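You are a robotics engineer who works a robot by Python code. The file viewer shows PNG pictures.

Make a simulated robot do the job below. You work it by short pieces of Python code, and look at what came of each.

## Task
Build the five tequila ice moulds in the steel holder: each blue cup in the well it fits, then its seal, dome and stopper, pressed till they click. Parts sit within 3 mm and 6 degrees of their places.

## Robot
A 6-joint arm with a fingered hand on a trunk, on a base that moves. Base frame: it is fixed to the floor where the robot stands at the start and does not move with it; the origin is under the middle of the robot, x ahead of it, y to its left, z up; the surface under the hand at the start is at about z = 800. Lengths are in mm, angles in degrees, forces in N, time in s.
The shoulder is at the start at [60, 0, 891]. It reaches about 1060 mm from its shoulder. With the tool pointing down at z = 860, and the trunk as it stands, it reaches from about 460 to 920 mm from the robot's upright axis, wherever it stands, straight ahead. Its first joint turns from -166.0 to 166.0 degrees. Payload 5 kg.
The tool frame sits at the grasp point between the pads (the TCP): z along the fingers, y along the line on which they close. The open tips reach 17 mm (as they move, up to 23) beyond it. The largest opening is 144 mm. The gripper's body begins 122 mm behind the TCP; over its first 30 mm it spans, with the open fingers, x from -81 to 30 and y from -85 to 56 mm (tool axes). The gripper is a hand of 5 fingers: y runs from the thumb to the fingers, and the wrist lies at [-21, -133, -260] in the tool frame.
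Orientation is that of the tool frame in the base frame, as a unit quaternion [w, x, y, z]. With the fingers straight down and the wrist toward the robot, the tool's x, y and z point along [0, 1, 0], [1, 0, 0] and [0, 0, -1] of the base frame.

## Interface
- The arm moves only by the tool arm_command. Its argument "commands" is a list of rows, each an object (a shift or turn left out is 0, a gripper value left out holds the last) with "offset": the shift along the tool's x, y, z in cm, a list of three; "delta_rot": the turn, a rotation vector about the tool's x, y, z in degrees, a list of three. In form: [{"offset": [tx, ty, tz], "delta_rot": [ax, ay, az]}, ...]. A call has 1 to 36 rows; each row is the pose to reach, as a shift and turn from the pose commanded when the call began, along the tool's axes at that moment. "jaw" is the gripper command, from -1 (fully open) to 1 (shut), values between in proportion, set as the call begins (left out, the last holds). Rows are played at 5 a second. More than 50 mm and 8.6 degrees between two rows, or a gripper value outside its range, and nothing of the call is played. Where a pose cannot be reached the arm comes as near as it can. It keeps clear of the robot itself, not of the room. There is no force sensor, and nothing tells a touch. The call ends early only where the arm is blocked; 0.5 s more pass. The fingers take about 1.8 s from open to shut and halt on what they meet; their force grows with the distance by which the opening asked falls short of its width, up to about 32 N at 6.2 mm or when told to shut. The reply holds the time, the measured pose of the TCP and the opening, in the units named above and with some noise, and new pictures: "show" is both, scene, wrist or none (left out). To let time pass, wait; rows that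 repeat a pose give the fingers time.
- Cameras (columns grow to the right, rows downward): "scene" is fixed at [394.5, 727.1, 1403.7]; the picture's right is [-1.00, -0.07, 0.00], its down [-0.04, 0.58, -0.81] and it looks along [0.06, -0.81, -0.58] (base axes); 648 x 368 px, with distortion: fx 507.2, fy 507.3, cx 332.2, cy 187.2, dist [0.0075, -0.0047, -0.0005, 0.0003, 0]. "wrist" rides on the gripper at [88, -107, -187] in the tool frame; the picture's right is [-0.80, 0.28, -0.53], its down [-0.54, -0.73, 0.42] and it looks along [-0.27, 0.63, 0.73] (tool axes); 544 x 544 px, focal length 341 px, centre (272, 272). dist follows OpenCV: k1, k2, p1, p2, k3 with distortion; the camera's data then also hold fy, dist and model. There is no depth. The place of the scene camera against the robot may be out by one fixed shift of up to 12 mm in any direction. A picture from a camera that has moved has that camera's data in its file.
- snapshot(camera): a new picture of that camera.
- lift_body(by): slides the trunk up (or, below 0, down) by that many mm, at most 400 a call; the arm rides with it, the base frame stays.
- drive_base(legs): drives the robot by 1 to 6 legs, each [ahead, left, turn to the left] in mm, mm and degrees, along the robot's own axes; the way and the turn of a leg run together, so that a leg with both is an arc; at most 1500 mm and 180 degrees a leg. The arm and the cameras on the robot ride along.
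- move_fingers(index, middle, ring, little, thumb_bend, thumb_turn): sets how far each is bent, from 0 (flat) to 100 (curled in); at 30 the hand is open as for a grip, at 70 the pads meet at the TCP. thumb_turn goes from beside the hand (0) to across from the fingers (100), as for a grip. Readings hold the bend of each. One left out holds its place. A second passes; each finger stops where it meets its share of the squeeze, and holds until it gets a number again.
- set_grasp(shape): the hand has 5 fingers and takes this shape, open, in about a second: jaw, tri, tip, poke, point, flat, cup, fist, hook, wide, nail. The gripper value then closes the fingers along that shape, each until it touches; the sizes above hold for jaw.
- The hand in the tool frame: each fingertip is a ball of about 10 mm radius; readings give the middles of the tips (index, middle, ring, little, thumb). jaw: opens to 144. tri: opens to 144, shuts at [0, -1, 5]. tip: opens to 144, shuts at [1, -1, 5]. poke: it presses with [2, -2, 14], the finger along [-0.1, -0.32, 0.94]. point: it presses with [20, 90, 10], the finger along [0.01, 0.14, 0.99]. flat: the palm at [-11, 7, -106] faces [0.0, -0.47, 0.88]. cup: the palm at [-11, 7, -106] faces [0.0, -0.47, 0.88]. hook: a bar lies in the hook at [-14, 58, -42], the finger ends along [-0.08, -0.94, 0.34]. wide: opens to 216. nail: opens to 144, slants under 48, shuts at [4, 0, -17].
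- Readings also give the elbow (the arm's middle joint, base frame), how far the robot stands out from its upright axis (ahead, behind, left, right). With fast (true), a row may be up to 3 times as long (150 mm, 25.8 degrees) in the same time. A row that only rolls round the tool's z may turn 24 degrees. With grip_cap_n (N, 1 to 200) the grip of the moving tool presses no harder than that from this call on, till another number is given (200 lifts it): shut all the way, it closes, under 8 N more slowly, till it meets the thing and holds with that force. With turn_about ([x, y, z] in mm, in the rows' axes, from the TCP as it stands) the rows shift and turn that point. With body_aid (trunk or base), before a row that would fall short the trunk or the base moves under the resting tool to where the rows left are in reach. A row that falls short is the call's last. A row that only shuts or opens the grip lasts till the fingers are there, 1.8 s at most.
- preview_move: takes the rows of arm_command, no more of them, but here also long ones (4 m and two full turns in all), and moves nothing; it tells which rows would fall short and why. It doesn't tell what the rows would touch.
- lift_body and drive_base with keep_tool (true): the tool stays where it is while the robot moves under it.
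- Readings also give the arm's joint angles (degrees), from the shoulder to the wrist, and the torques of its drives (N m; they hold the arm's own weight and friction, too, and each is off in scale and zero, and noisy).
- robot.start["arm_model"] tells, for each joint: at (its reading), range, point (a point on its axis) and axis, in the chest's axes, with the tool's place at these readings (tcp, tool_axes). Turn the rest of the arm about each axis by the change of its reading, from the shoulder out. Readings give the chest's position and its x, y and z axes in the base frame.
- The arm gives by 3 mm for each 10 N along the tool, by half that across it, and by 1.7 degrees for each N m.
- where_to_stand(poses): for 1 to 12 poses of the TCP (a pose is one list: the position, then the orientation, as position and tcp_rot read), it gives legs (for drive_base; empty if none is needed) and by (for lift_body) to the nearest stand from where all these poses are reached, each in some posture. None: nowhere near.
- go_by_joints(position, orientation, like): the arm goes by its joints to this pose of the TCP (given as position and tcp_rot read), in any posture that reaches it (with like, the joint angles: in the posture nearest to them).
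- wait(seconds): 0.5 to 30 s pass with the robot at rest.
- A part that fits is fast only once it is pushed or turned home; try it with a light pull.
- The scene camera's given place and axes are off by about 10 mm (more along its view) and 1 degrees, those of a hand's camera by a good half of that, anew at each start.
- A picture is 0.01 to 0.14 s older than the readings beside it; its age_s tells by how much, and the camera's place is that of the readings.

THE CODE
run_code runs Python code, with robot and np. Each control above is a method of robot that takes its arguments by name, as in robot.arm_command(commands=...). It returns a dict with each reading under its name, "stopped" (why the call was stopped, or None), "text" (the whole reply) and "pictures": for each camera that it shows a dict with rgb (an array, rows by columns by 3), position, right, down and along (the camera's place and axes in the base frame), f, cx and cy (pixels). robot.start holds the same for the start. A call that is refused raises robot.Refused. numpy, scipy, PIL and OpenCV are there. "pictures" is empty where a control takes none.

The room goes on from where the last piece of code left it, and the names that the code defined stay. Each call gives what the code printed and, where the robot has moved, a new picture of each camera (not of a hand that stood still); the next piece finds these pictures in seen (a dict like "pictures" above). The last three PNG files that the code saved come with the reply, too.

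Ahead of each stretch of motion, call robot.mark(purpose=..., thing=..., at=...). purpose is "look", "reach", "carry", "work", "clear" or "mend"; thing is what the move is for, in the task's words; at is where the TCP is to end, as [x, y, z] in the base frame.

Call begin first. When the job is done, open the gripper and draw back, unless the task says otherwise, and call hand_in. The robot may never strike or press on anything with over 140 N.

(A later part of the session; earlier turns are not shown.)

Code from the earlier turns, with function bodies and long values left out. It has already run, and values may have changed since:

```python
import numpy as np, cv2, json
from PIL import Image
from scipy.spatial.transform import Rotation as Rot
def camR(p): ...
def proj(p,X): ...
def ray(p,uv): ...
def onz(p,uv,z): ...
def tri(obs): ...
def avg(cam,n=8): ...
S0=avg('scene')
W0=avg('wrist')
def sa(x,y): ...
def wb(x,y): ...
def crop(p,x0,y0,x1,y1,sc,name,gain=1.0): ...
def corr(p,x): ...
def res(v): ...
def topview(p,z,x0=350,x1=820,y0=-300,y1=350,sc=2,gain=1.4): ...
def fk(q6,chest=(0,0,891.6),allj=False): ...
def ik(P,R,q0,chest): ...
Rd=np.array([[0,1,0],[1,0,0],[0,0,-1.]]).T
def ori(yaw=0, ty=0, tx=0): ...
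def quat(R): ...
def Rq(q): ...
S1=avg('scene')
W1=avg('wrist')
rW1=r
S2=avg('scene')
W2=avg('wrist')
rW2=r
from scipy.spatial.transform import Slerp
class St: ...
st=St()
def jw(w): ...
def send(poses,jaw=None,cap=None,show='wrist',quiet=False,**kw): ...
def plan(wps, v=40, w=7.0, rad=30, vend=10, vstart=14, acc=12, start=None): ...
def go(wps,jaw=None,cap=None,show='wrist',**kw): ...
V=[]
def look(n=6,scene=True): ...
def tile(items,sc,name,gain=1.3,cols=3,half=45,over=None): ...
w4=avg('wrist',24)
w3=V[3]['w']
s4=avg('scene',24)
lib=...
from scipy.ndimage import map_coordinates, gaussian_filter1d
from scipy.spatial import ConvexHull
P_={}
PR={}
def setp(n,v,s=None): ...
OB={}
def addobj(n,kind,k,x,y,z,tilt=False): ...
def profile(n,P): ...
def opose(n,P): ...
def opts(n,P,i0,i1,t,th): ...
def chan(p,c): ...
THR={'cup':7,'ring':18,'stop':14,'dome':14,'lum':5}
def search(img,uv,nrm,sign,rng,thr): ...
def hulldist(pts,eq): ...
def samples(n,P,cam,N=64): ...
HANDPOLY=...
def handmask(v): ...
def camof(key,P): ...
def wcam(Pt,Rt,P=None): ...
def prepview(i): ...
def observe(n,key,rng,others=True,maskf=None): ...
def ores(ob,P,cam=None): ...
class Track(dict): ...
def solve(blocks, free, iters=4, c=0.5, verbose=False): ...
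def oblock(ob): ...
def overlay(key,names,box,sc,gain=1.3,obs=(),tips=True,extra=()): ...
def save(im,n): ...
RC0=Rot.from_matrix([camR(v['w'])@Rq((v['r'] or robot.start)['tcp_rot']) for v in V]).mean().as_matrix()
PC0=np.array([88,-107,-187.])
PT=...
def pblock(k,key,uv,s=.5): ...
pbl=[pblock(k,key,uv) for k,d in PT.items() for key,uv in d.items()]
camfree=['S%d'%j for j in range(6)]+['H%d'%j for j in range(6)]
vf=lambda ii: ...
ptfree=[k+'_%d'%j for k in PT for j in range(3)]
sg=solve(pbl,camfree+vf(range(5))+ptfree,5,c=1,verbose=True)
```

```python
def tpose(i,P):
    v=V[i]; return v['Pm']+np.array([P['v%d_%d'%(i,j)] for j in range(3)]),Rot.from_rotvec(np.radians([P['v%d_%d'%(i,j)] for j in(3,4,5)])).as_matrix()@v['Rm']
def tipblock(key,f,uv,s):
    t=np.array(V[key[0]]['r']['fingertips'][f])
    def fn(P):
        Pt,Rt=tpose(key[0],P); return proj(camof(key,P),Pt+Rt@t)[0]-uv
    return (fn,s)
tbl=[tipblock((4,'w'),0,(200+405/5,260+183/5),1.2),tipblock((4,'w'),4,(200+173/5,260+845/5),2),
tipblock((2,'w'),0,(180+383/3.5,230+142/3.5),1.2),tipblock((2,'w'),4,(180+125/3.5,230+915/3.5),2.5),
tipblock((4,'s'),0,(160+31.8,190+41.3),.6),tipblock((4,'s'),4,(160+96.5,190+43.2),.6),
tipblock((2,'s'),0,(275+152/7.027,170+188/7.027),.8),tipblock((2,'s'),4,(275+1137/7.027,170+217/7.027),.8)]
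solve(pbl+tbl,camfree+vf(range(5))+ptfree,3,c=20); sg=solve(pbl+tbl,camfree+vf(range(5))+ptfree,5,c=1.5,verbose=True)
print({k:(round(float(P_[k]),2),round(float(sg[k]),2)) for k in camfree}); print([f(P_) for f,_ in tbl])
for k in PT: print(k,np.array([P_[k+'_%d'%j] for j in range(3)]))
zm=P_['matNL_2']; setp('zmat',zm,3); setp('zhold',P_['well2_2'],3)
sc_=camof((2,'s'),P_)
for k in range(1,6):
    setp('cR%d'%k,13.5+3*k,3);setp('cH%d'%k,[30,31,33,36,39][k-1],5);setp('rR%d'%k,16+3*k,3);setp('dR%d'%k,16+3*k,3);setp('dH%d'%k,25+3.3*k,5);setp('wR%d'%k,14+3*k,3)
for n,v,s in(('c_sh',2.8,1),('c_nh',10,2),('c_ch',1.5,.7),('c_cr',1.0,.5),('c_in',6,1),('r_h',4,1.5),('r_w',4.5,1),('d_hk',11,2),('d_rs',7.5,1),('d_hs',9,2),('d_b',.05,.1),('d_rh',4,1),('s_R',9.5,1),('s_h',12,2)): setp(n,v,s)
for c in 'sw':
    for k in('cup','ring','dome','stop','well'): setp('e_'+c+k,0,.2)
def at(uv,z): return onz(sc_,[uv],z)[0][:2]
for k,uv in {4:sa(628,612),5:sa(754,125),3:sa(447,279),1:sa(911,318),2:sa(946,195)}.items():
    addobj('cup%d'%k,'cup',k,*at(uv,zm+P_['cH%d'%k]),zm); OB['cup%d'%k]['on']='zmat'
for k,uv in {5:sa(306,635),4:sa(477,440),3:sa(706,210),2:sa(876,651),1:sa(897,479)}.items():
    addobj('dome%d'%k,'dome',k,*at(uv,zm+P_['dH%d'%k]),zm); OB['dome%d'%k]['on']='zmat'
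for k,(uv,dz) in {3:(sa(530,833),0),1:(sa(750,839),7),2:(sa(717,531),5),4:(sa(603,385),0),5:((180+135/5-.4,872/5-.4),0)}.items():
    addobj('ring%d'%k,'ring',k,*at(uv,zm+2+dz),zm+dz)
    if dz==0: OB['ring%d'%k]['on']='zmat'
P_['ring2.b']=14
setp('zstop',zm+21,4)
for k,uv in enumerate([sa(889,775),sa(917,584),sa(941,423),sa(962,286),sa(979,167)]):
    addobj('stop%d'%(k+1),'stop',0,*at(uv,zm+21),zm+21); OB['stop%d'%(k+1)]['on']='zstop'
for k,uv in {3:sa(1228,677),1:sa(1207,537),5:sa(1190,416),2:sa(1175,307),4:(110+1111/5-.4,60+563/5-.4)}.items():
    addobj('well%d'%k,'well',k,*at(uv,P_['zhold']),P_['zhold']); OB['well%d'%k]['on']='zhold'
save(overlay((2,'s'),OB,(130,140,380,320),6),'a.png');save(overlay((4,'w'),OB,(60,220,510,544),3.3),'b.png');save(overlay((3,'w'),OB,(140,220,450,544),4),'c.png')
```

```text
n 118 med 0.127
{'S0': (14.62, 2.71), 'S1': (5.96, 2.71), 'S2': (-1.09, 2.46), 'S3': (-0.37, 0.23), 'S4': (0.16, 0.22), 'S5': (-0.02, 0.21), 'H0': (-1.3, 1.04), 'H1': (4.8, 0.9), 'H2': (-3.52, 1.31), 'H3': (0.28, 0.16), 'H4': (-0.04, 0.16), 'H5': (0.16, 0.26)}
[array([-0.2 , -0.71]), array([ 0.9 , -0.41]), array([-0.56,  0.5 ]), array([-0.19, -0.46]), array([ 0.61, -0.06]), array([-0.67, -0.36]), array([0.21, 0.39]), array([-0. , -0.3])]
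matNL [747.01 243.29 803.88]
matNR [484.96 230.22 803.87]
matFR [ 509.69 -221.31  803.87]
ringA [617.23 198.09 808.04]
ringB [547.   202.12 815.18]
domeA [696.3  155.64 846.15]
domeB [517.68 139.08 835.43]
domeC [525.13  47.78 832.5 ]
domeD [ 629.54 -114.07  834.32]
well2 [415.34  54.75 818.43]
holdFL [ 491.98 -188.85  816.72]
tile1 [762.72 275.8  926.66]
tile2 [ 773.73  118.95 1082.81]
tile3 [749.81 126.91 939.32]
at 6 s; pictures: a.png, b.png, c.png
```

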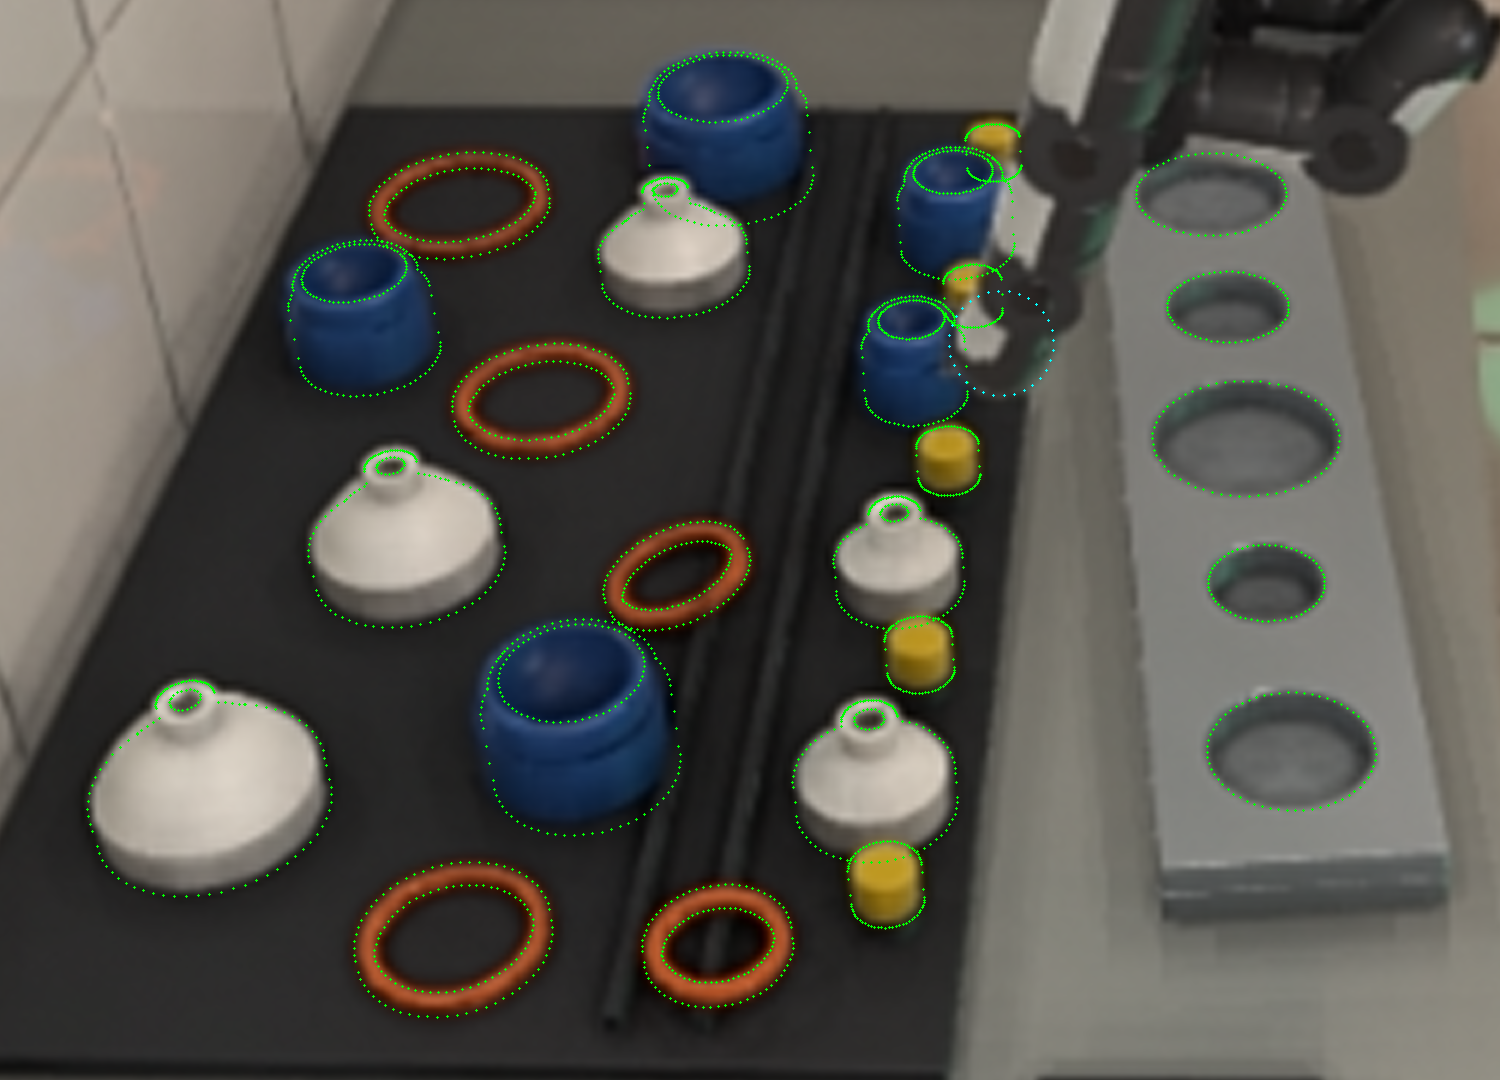

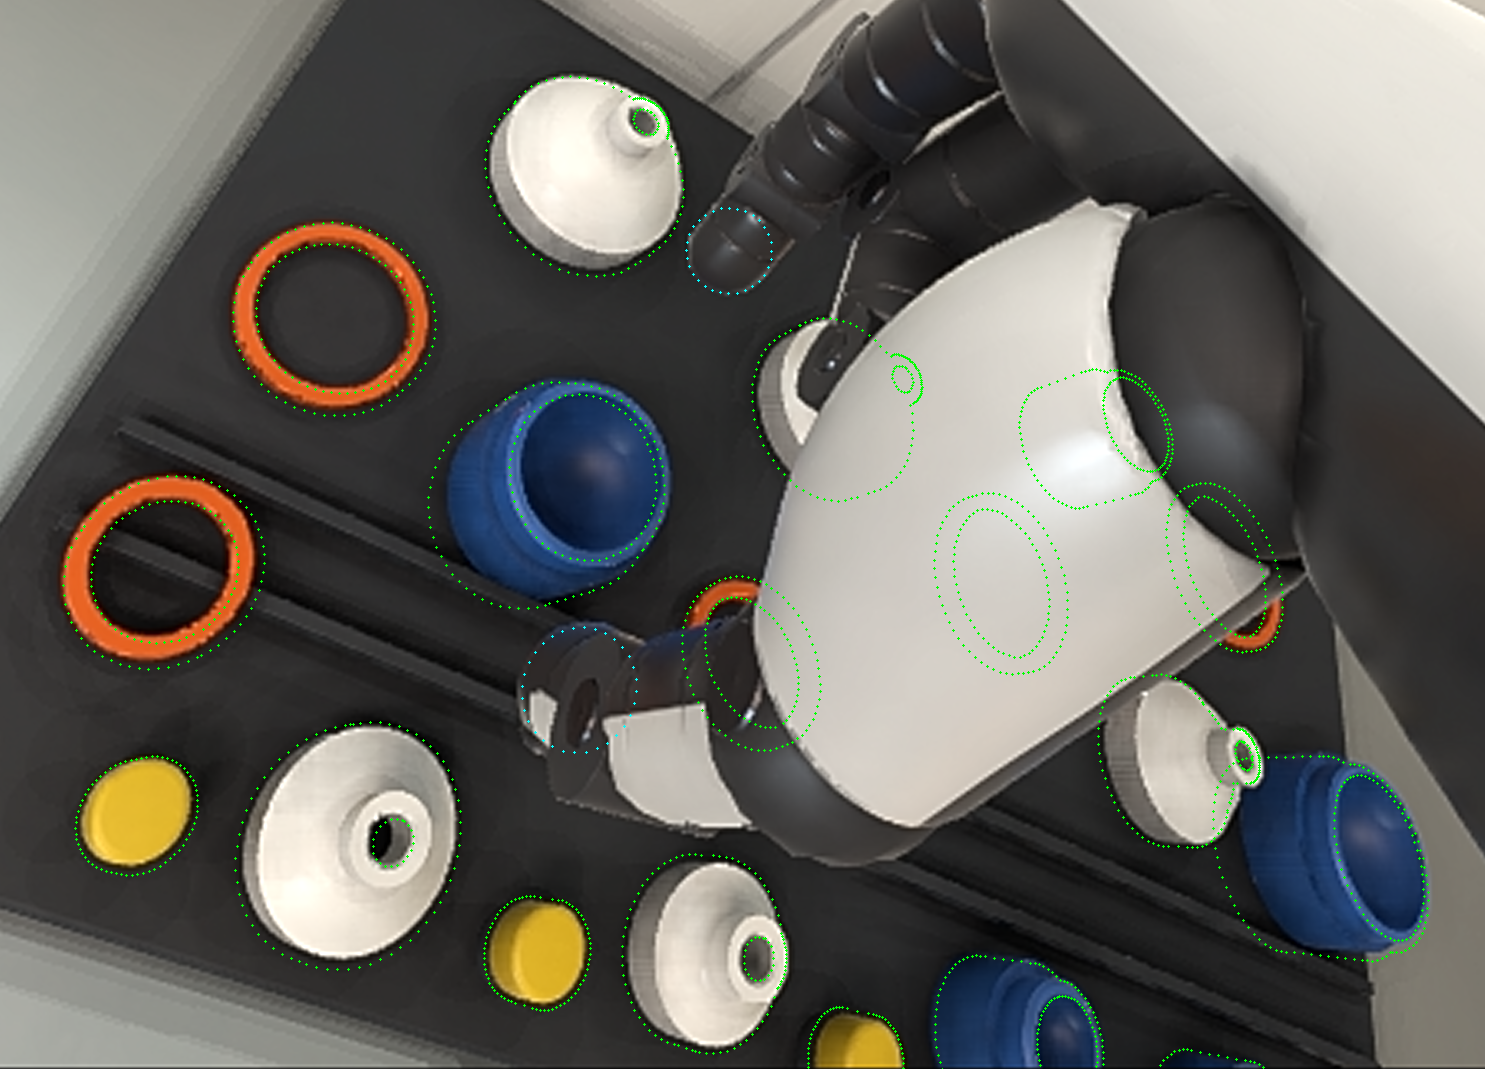

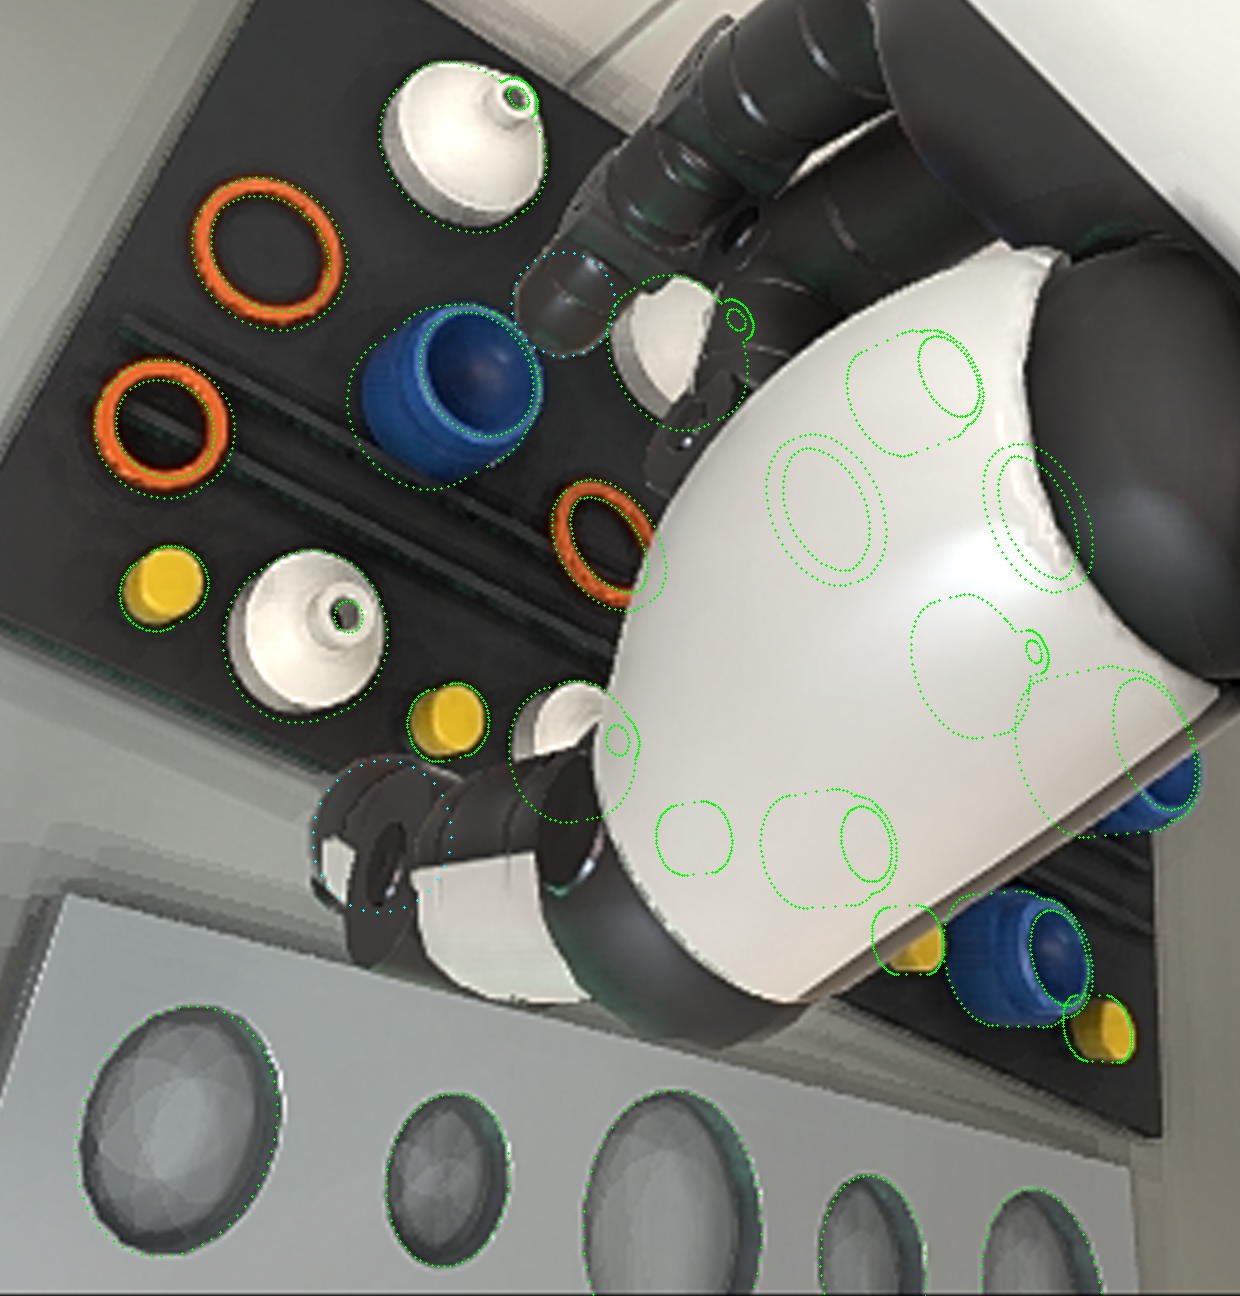

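```python
_prof0=profile
setp('c_bc',1.0,1.0)
def profile(n,P):
    o=OB[n];k=str(o['k']);kind=o['kind']
    if kind=='cup':
        R=P['cR'+k];H=P['cH'+k];rn=R-P['c_sh'];hs=H-P['c_nh'];bc=P['c_bc']
        return [(R,bc),(R,hs),(rn,hs),(rn,H-P['c_ch']),(rn-P['c_cr'],H),(R-P['c_in'],H),(R-bc,0)],[(0,1),(2,3),(3,4),(6,0)],[(5,+1,'lum',None)]
    return _prof0(n,P)
shapefree=[a+str(k) for a in('cR','cH','rR','dR','dH','wR') for k in range(1,6)]+['c_sh','c_nh','c_ch','c_cr','c_in','c_bc','r_h','r_w','d_hk','d_rs','d_hs','d_b','d_rh','s_R','s_h','zmat','zhold','zstop']+['e_'+c+k for c in 'sw' for k in('cup','ring','dome','stop','well')]
posefree=[n+s for n in OB for s in('.x','.y')]+[n+s for n in('ring1','ring2') for s in('.z','.a','.b')]
keysV=[(0,'s'),(2,'s'),(4,'s'),(0,'w'),(1,'w'),(2,'w'),(3,'w'),(4,'w')]
import time;t0=time.time()
pbl2=[(f,s*2) for f,s in pbl[:-1]]+[(lambda P:np.array([P['matNL_2']-P['zmat'],P['matNR_2']-P['zmat'],P['matFR_2']-P['zmat']]),1.0)]
for rng,c in((5,2),(3,1),(2,.5),(1.5,.4)):
    obs=[o for o in (observe(n,key,rng if key[1]=='w' else min(rng,2.5)) for n in OB for key in keysV) if o]
    sg=solve([oblock(o) for o in obs]+pbl2+tbl,camfree+vf(range(5))+ptfree+shapefree+posefree,2,c=c,verbose=True)
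print(time.time()-t0)
def show(ks): print({k:(round(float(P_[k]),2),round(float(sg.get(k,0)),2)) for k in ks})
show(camfree);show(shapefree)
for n in OB: print(n,opose(n,P_)[0],round(P_[n+'.a'],1),round(P_[n+'.b'],1))
for i in range(5): print(i,np.array([P_['v%d_%d'%(i,j)] for j in range(6)]),tpose(i,P_)[0]-V[i]['P'])
save(overlay((2,'s'),OB,(130,140,380,320),6),'a.png');save(overlay((4,'w'),OB,(60,220,510,544),3.3,obs=obs),'b.png')
```

```text
n 10652 med 0.139
n 10876 med 0.123
n 10833 med 0.114
n 10783 med 0.109
16.725489377975464
{'S0': (8.55, 1.67), 'S1': (4.87, 0.93), 'S2': (-2.69, 1.97), 'S3': (-0.19, 0.06), 'S4': (-0.38, 0.13), 'S5': (-0.35, 0.1), 'H0': (-0.94, 1.12), 'H1': (3.67, 0.8), 'H2': (-3.85, 1.12), 'H3': (0.35, 0.1), 'H4': (-0.13, 0.09), 'H5': (-0.32, 0.13)}
{'cR1': (16.19, 0.12), 'cR2': (19.19, 0.12), 'cR3': (22.05, 0.16), 'cR4': (25.19, 0.11), 'cR5': (28.05, 0.13), 'cH1': (30.75, 0.25), 'cH2': (30.51, 0.27), 'cH3': (30.87, 0.36), 'cH4': (30.54, 0.21), 'cH5': (30.66, 0.24), 'rR1': (17.7, 0.07), 'rR2': (20.51, 0.16), 'rR3': (23.66, 0.08), 'rR4': (26.47, 0.14), 'rR5': (29.38, 0.2), 'dR1': (17.33, 0.08), 'dR2': (20.27, 0.08), 'dR3': (23.26, 0.14), 'dR4': (26.26, 0.14), 'dR5': (29.29, 0.11), 'dH1': (26.64, 0.21), 'dH2': (29.51, 0.2), 'dH3': (33.0, 0.24), 'dH4': (35.99, 0.27), 'dH5': (38.81, 0.19), 'wR1': (17.05, 0.07), 'wR2': (19.93, 0.09), 'wR3': (23.02, 0.07), 'wR4': (25.96, 0.1), 'wR5': (28.95, 0.11), 'c_sh': (2.65, 0.1), 'c_nh': (9.5, 0.26), 'c_ch': (1.42, 0.21), 'c_cr': (0.87, 0.12), 'c_in': (6.12, 0.1), 'c_bc': (0.34, 0.21), 'r_h': (2.81, 0.18), 'r_w': (3.7, 0.1), 'd_hk': (11.47, 0.19), 'd_rs': (8.37, 0.1), 'd_hs': (10.24, 0.6), 'd_b': (0.23, 0.01), 'd_rh': (4.19, 0.05), 's_R': (8.3, 0.06), 's_h': (11.45, 0.2), 'zmat': (806.18, 1.12), 'zhold': (817.03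, 1.12), 'zstop': (825.62, 1.1), 'e_scup': (-0.01, 0.05), 'e_sring': (0.45, 0.04), 'e_sdome': (0.12, 0.05), 'e_sstop': (-0.19, 0.05), 'e_swell': (0.0, 0.2), 'e_wcup': (0.03, 0.07), 'e_wring': (0.3, 0.05), 'e_wdome': (0.19, 0.06), 'e_wstop': (-0.08, 0.06), 'e_wwell': (0.0, 0.2)}
cup4 [601.93 128.45 806.18] 0.0 0.0
cup5 [ 620.76 -175.68  806.18] 0.0 0.0
cup3 [716.24 -55.23 806.18] 0.0 0.0
cup1 [532.04 -40.56 806.18] 0.0 0.0
cup2 [ 529.57 -126.55  806.18] 0.0 0.0
dome5 [695.87 154.91 806.18] 0.0 0.0
dome4 [671.85  49.37 806.18] 0.0 0.0
dome3 [ 623.37 -105.55  806.18] 0.0 0.0
dome2 [516.49 140.41 806.18] 0.0 0.0
dome1 [523.23  50.18 806.18] 0.0 0.0
ring3 [617.7  197.84 806.18] 0.0 0.0
ring1 [546.83 202.64 813.76] 0.2 0.2
ring2 [587.29  58.14 811.82] -0.8 13.1
ring4 [650.93 -31.15 806.18] 0.0 0.0
ring5 [ 707.05 -139.79  806.18] 0.0 0.0
stop1 [506.26 183.51 825.62] 0.0 0.0
stop2 [510.03  95.6  825.62] 0.0 0.0
stop3 [513.93   7.32 825.62] 0.0 0.0
stop4 [517.84 -80.96 825.62] 0.0 0.0
stop5 [ 521.76 -169.06  825.62] 0.0 0.0
well3 [403.86 124.68 817.03] 0.0 0.0
well1 [413.78  56.21 817.03] 0.0 0.0
well5 [423.61 -12.08 817.03] 0.0 0.0
well2 [433.54 -80.63 817.03] 0.0 0.0
well4 [ 443.41 -149.13  817.03] 0.0 0.0
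0 [-0.04  0.05  0.74 -0.04 -0.03 -0.  ] [-0.36 -0.33  0.07]
1 [-0.24 -1.24 -0.22 -0.    0.03 -0.04] [-0.38  0.08 -0.79]
2 [-0.03  0.75  0.07  0.03  0.06  0.06] [-1.55 -0.11  0.1 ]
3 [ 0.96  0.33  0.08  0.02 -0.03 -0.01] [-1.61 -0.56  1.21]
4 [-0.58  0.06 -0.72 -0.   -0.02 -0.04] [-0.55 -0.93  0.42]
at 6 s; pictures: a.png, b.png
```

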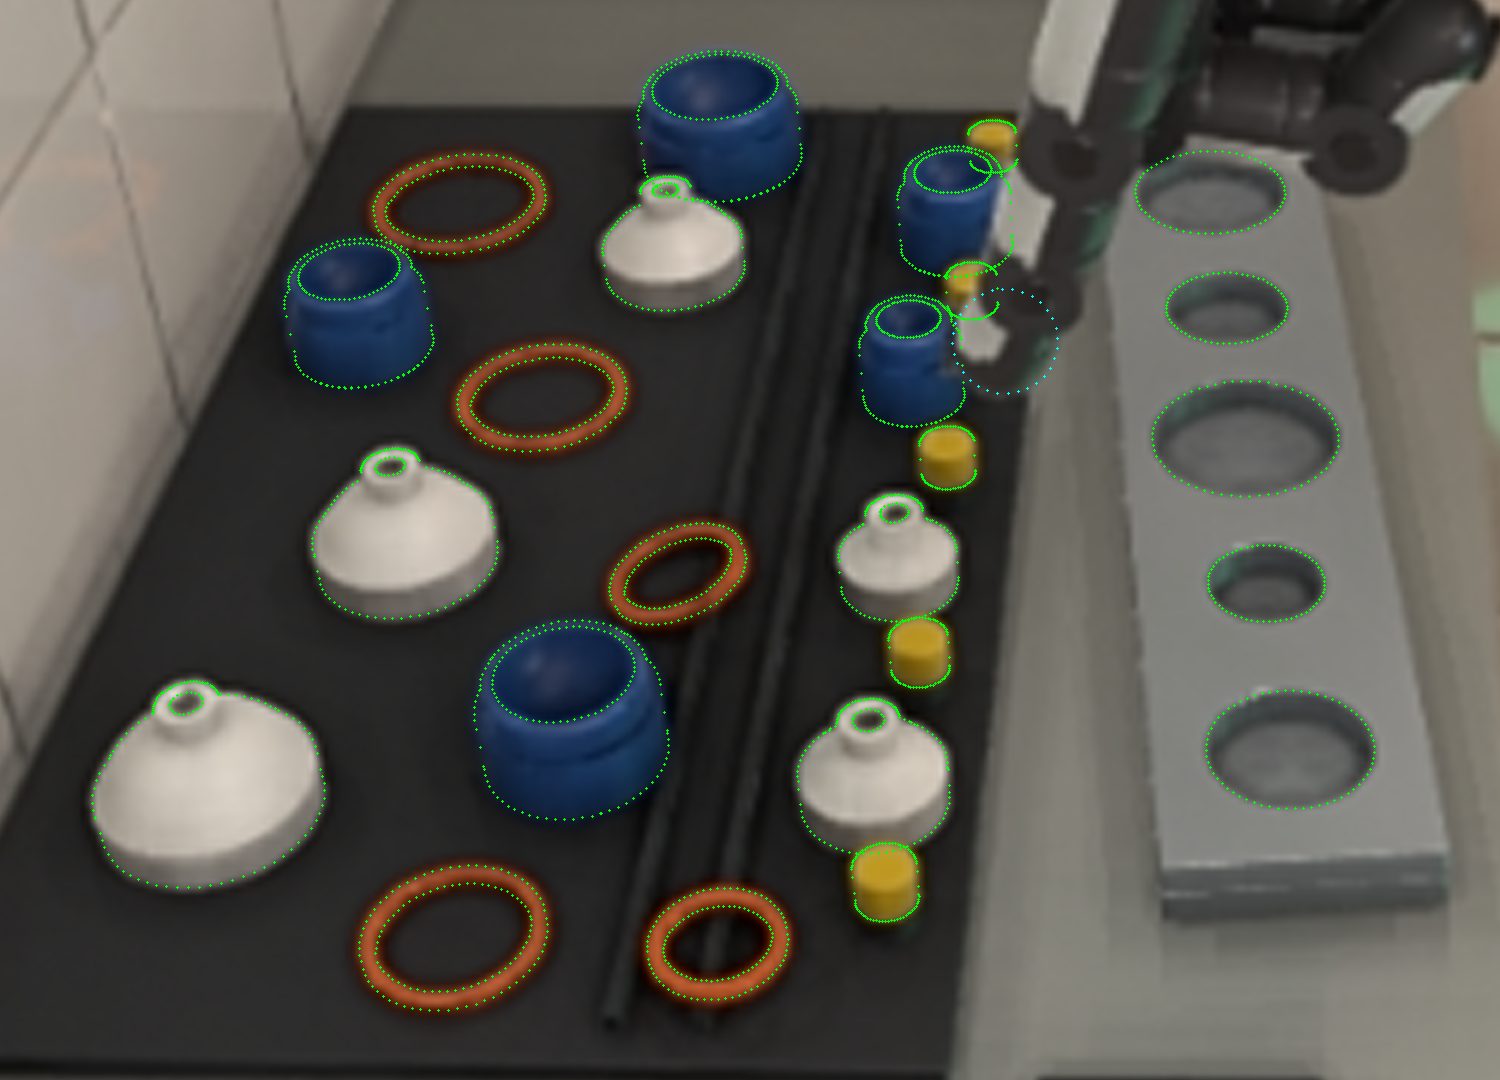

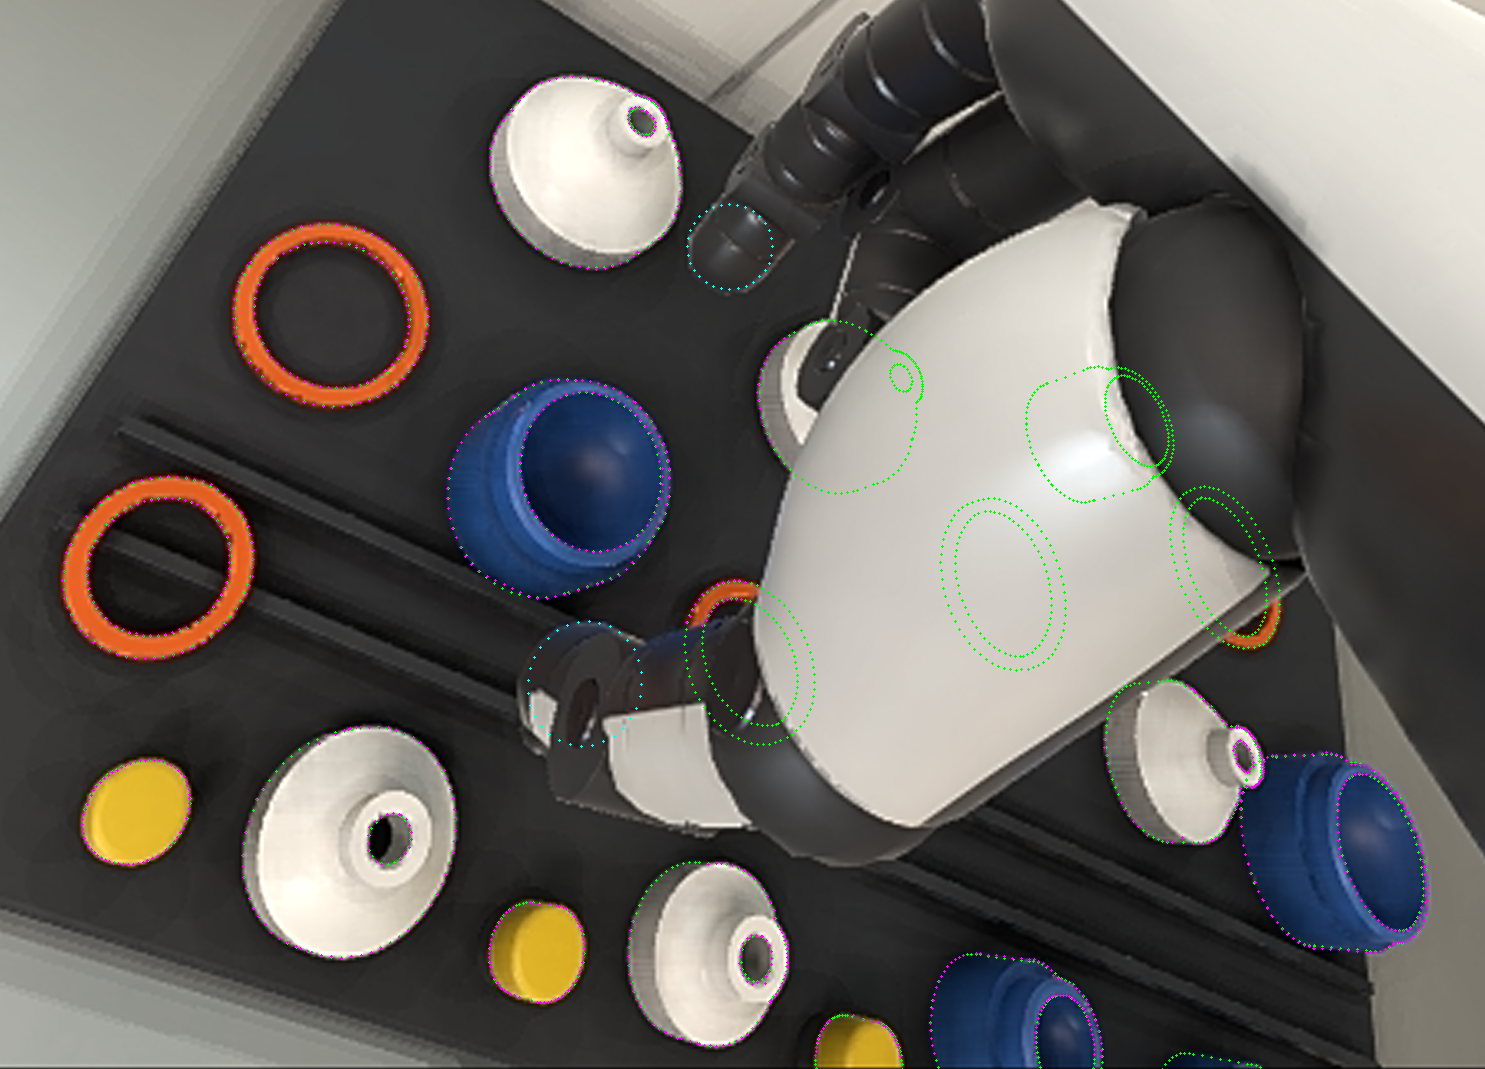

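```python
st.P=st.P+np.array([-0.7,-0.5,0.4])
def look(n=6,scene=True):
    w=avg('wrist',n); s=avg('scene',n) if scene else None
    V.append(dict(w=w,s=s,P=st.P.copy(),R=st.R.copy(),r={k:v for k,v in st.last.items() if k!='pictures'})); i=len(V)-1; prepview(i); return i
CP=np.array([0.2,-0.3,5.2])
def hold(jaw=None,cap=None,n=1): return send([(st.P,st.R)]*n,jaw=jaw,cap=cap)
Rg=ori(0,0,-2.5)
c=opose('cup4',P_)[0]; Pg=np.array([c[0],c[1],805.7+21])-Rg@CP
robot.mark(purpose='reach',thing='blue cup',at=list(Pg))
go([(Pg,Rg)],v=25,vend=6,jaw=jw(72))
i=look()
save(overlay((i,'w'),['cup4'],(170,250,370,450),6),'a.png');save(overlay((i,'s'),['cup4'],(170,200,290,300),10,1.6),'b.png')
```

```text
t 7.5 cmd [602.01 128.25 831.91] meas-cmd [-1.21  0.15  1.29] rot [0.08 0.31 0.16] w 70.7 stop None 
   tips [-0.6, 46.1, 4.8] [1.1, -47.2, 4.0] q [-12.3, 11.7, 0.0, 103.7, -25.0, 31.1, 16.9] tq [-1.64, -20.94, 0.19, -16.4, -0.55, -1.22, -0.39] chest 891.9
at 7 s; pictures: scene, wrist, a.png, b.png
```

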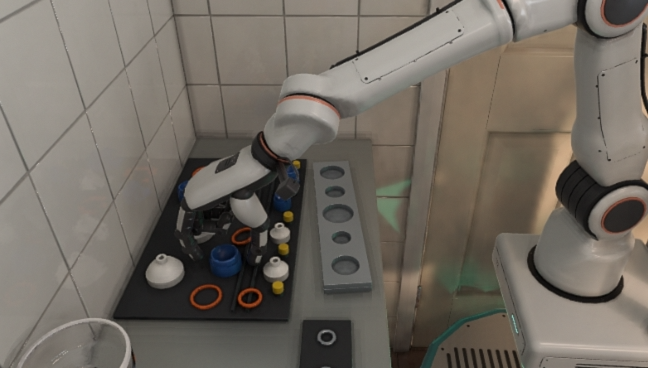

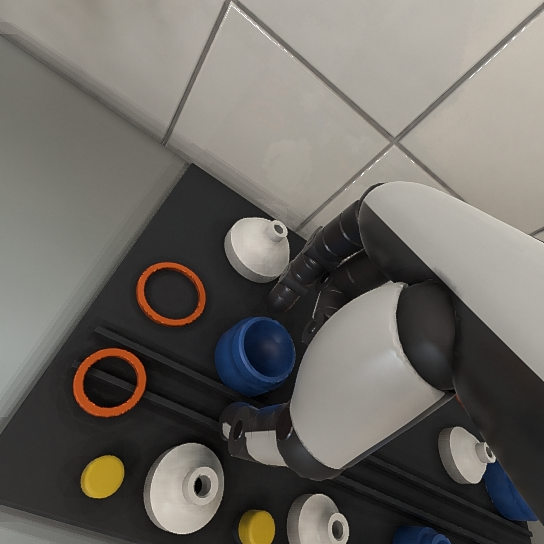

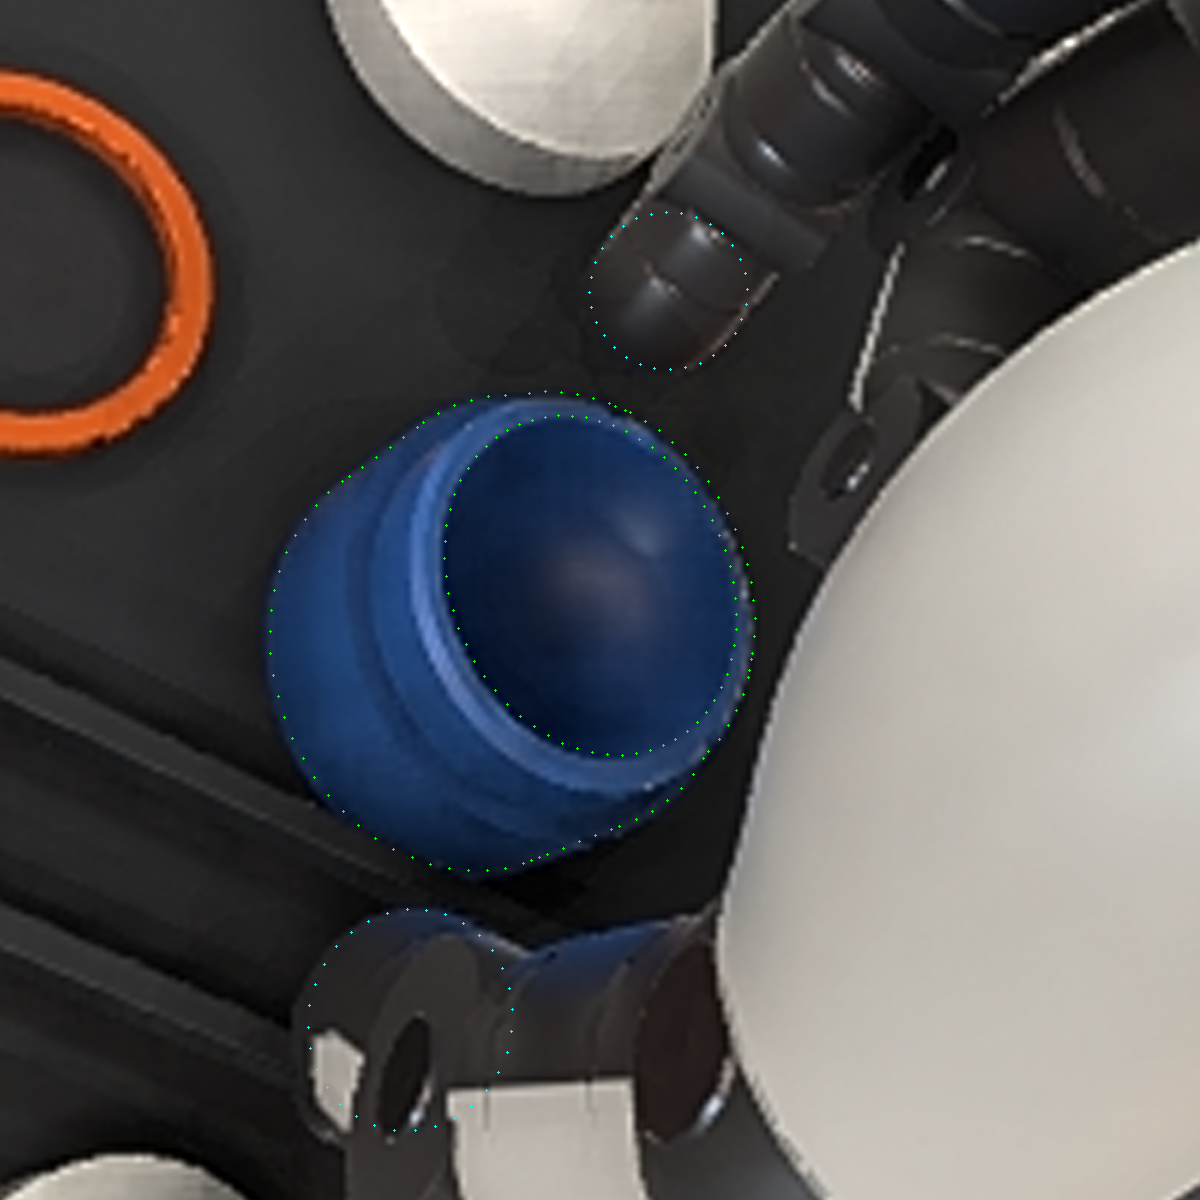

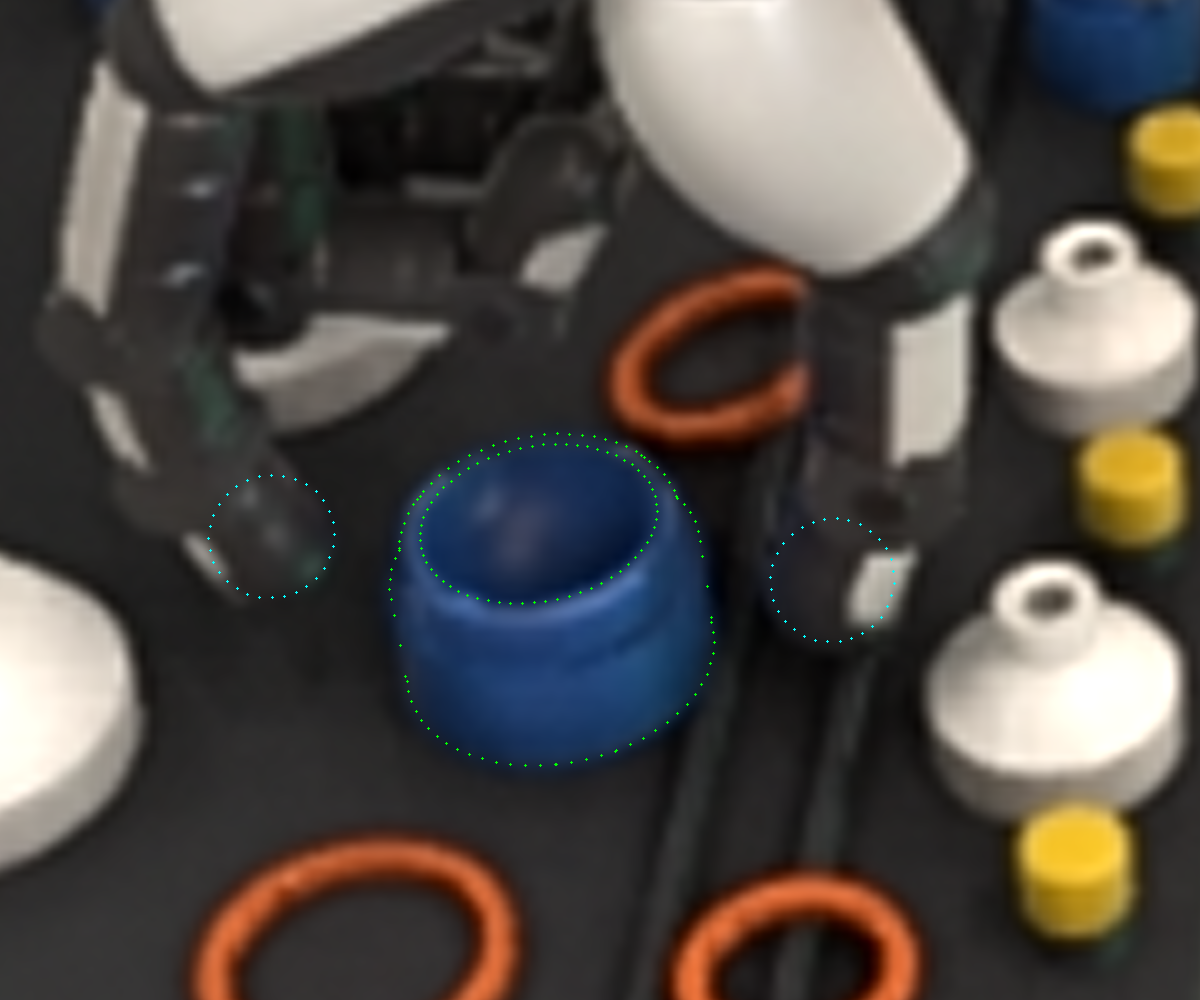

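```python
def locate(i,names,free=None,keys=None,rngs=(3,1.5),maskf=None,verbose=True):
    # refine view pose from static things
    for rng in rngs:
        ob=[o for o in (observe(n,(i,'w'),rng,maskf=maskf) for n in names) if o]
        sg=solve([oblock(o) for o in ob],vf([i]),2,c=.5 if rng<2.5 else 1)
    if verbose:
        Pt,Rt=tpose(i,P_); print('view',i,'tcp',Pt,'-cmd',Pt-V[i]['P'],'rot',np.degrees(Rot.from_matrix(Rt@V[i]['R'].T).as_rotvec()),[o[0] for o in ob],'med',np.median(abs(np.concatenate([ores(o,P_) for o in ob]))).round(2))
    return ob
obs5=locate(5,list(OB))
hold(jaw=1,cap=15)
i=look()
static=[n for n in OB if n!='cup4']
locate(i,static)
save(overlay((i,'w'),['cup4'],(170,250,370,450),6),'a.png');save(overlay((i,'s'),['cup4'],(170,200,290,300),10,1.6),'b.png')
```

```text
view 5 tcp [601.68 128.11 833.75] -cmd [-0.33 -0.14  1.84] rot [0.13 0.03 0.05] ['cup4', 'cup5', 'cup1', 'dome5', 'dome3', 'dome2', 'dome1', 'ring3', 'ring1', 'stop1', 'stop2'] med 0.17
t 9.6 cmd [602.01 128.25 831.91] meas-cmd [ 0.99 -0.25 -0.21] rot [-0.08 -0.01 -0.  ] w 46.5 stop None 
   tips [-0.7, 31.6, 4.5] [0.4, -34.8, 3.9] q [-12.3, 11.7, 0.0, 104.1, -25.3, 30.6, 17.5] tq [-1.98, -23.9, 0.44, -19.11, -0.49, -1.55, -0.2] chest 891.7
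view 6 tcp [601.84 127.84 831.42] -cmd [-0.17 -0.4  -0.49] rot [ 0.06 -0.11  0.06] ['cup5', 'cup1', 'dome5', 'dome3', 'dome2', 'dome1', 'ring3', 'ring1', 'stop1', 'stop2'] med 0.16
at 10 s; pictures: scene, wrist, a.png, b.png
```

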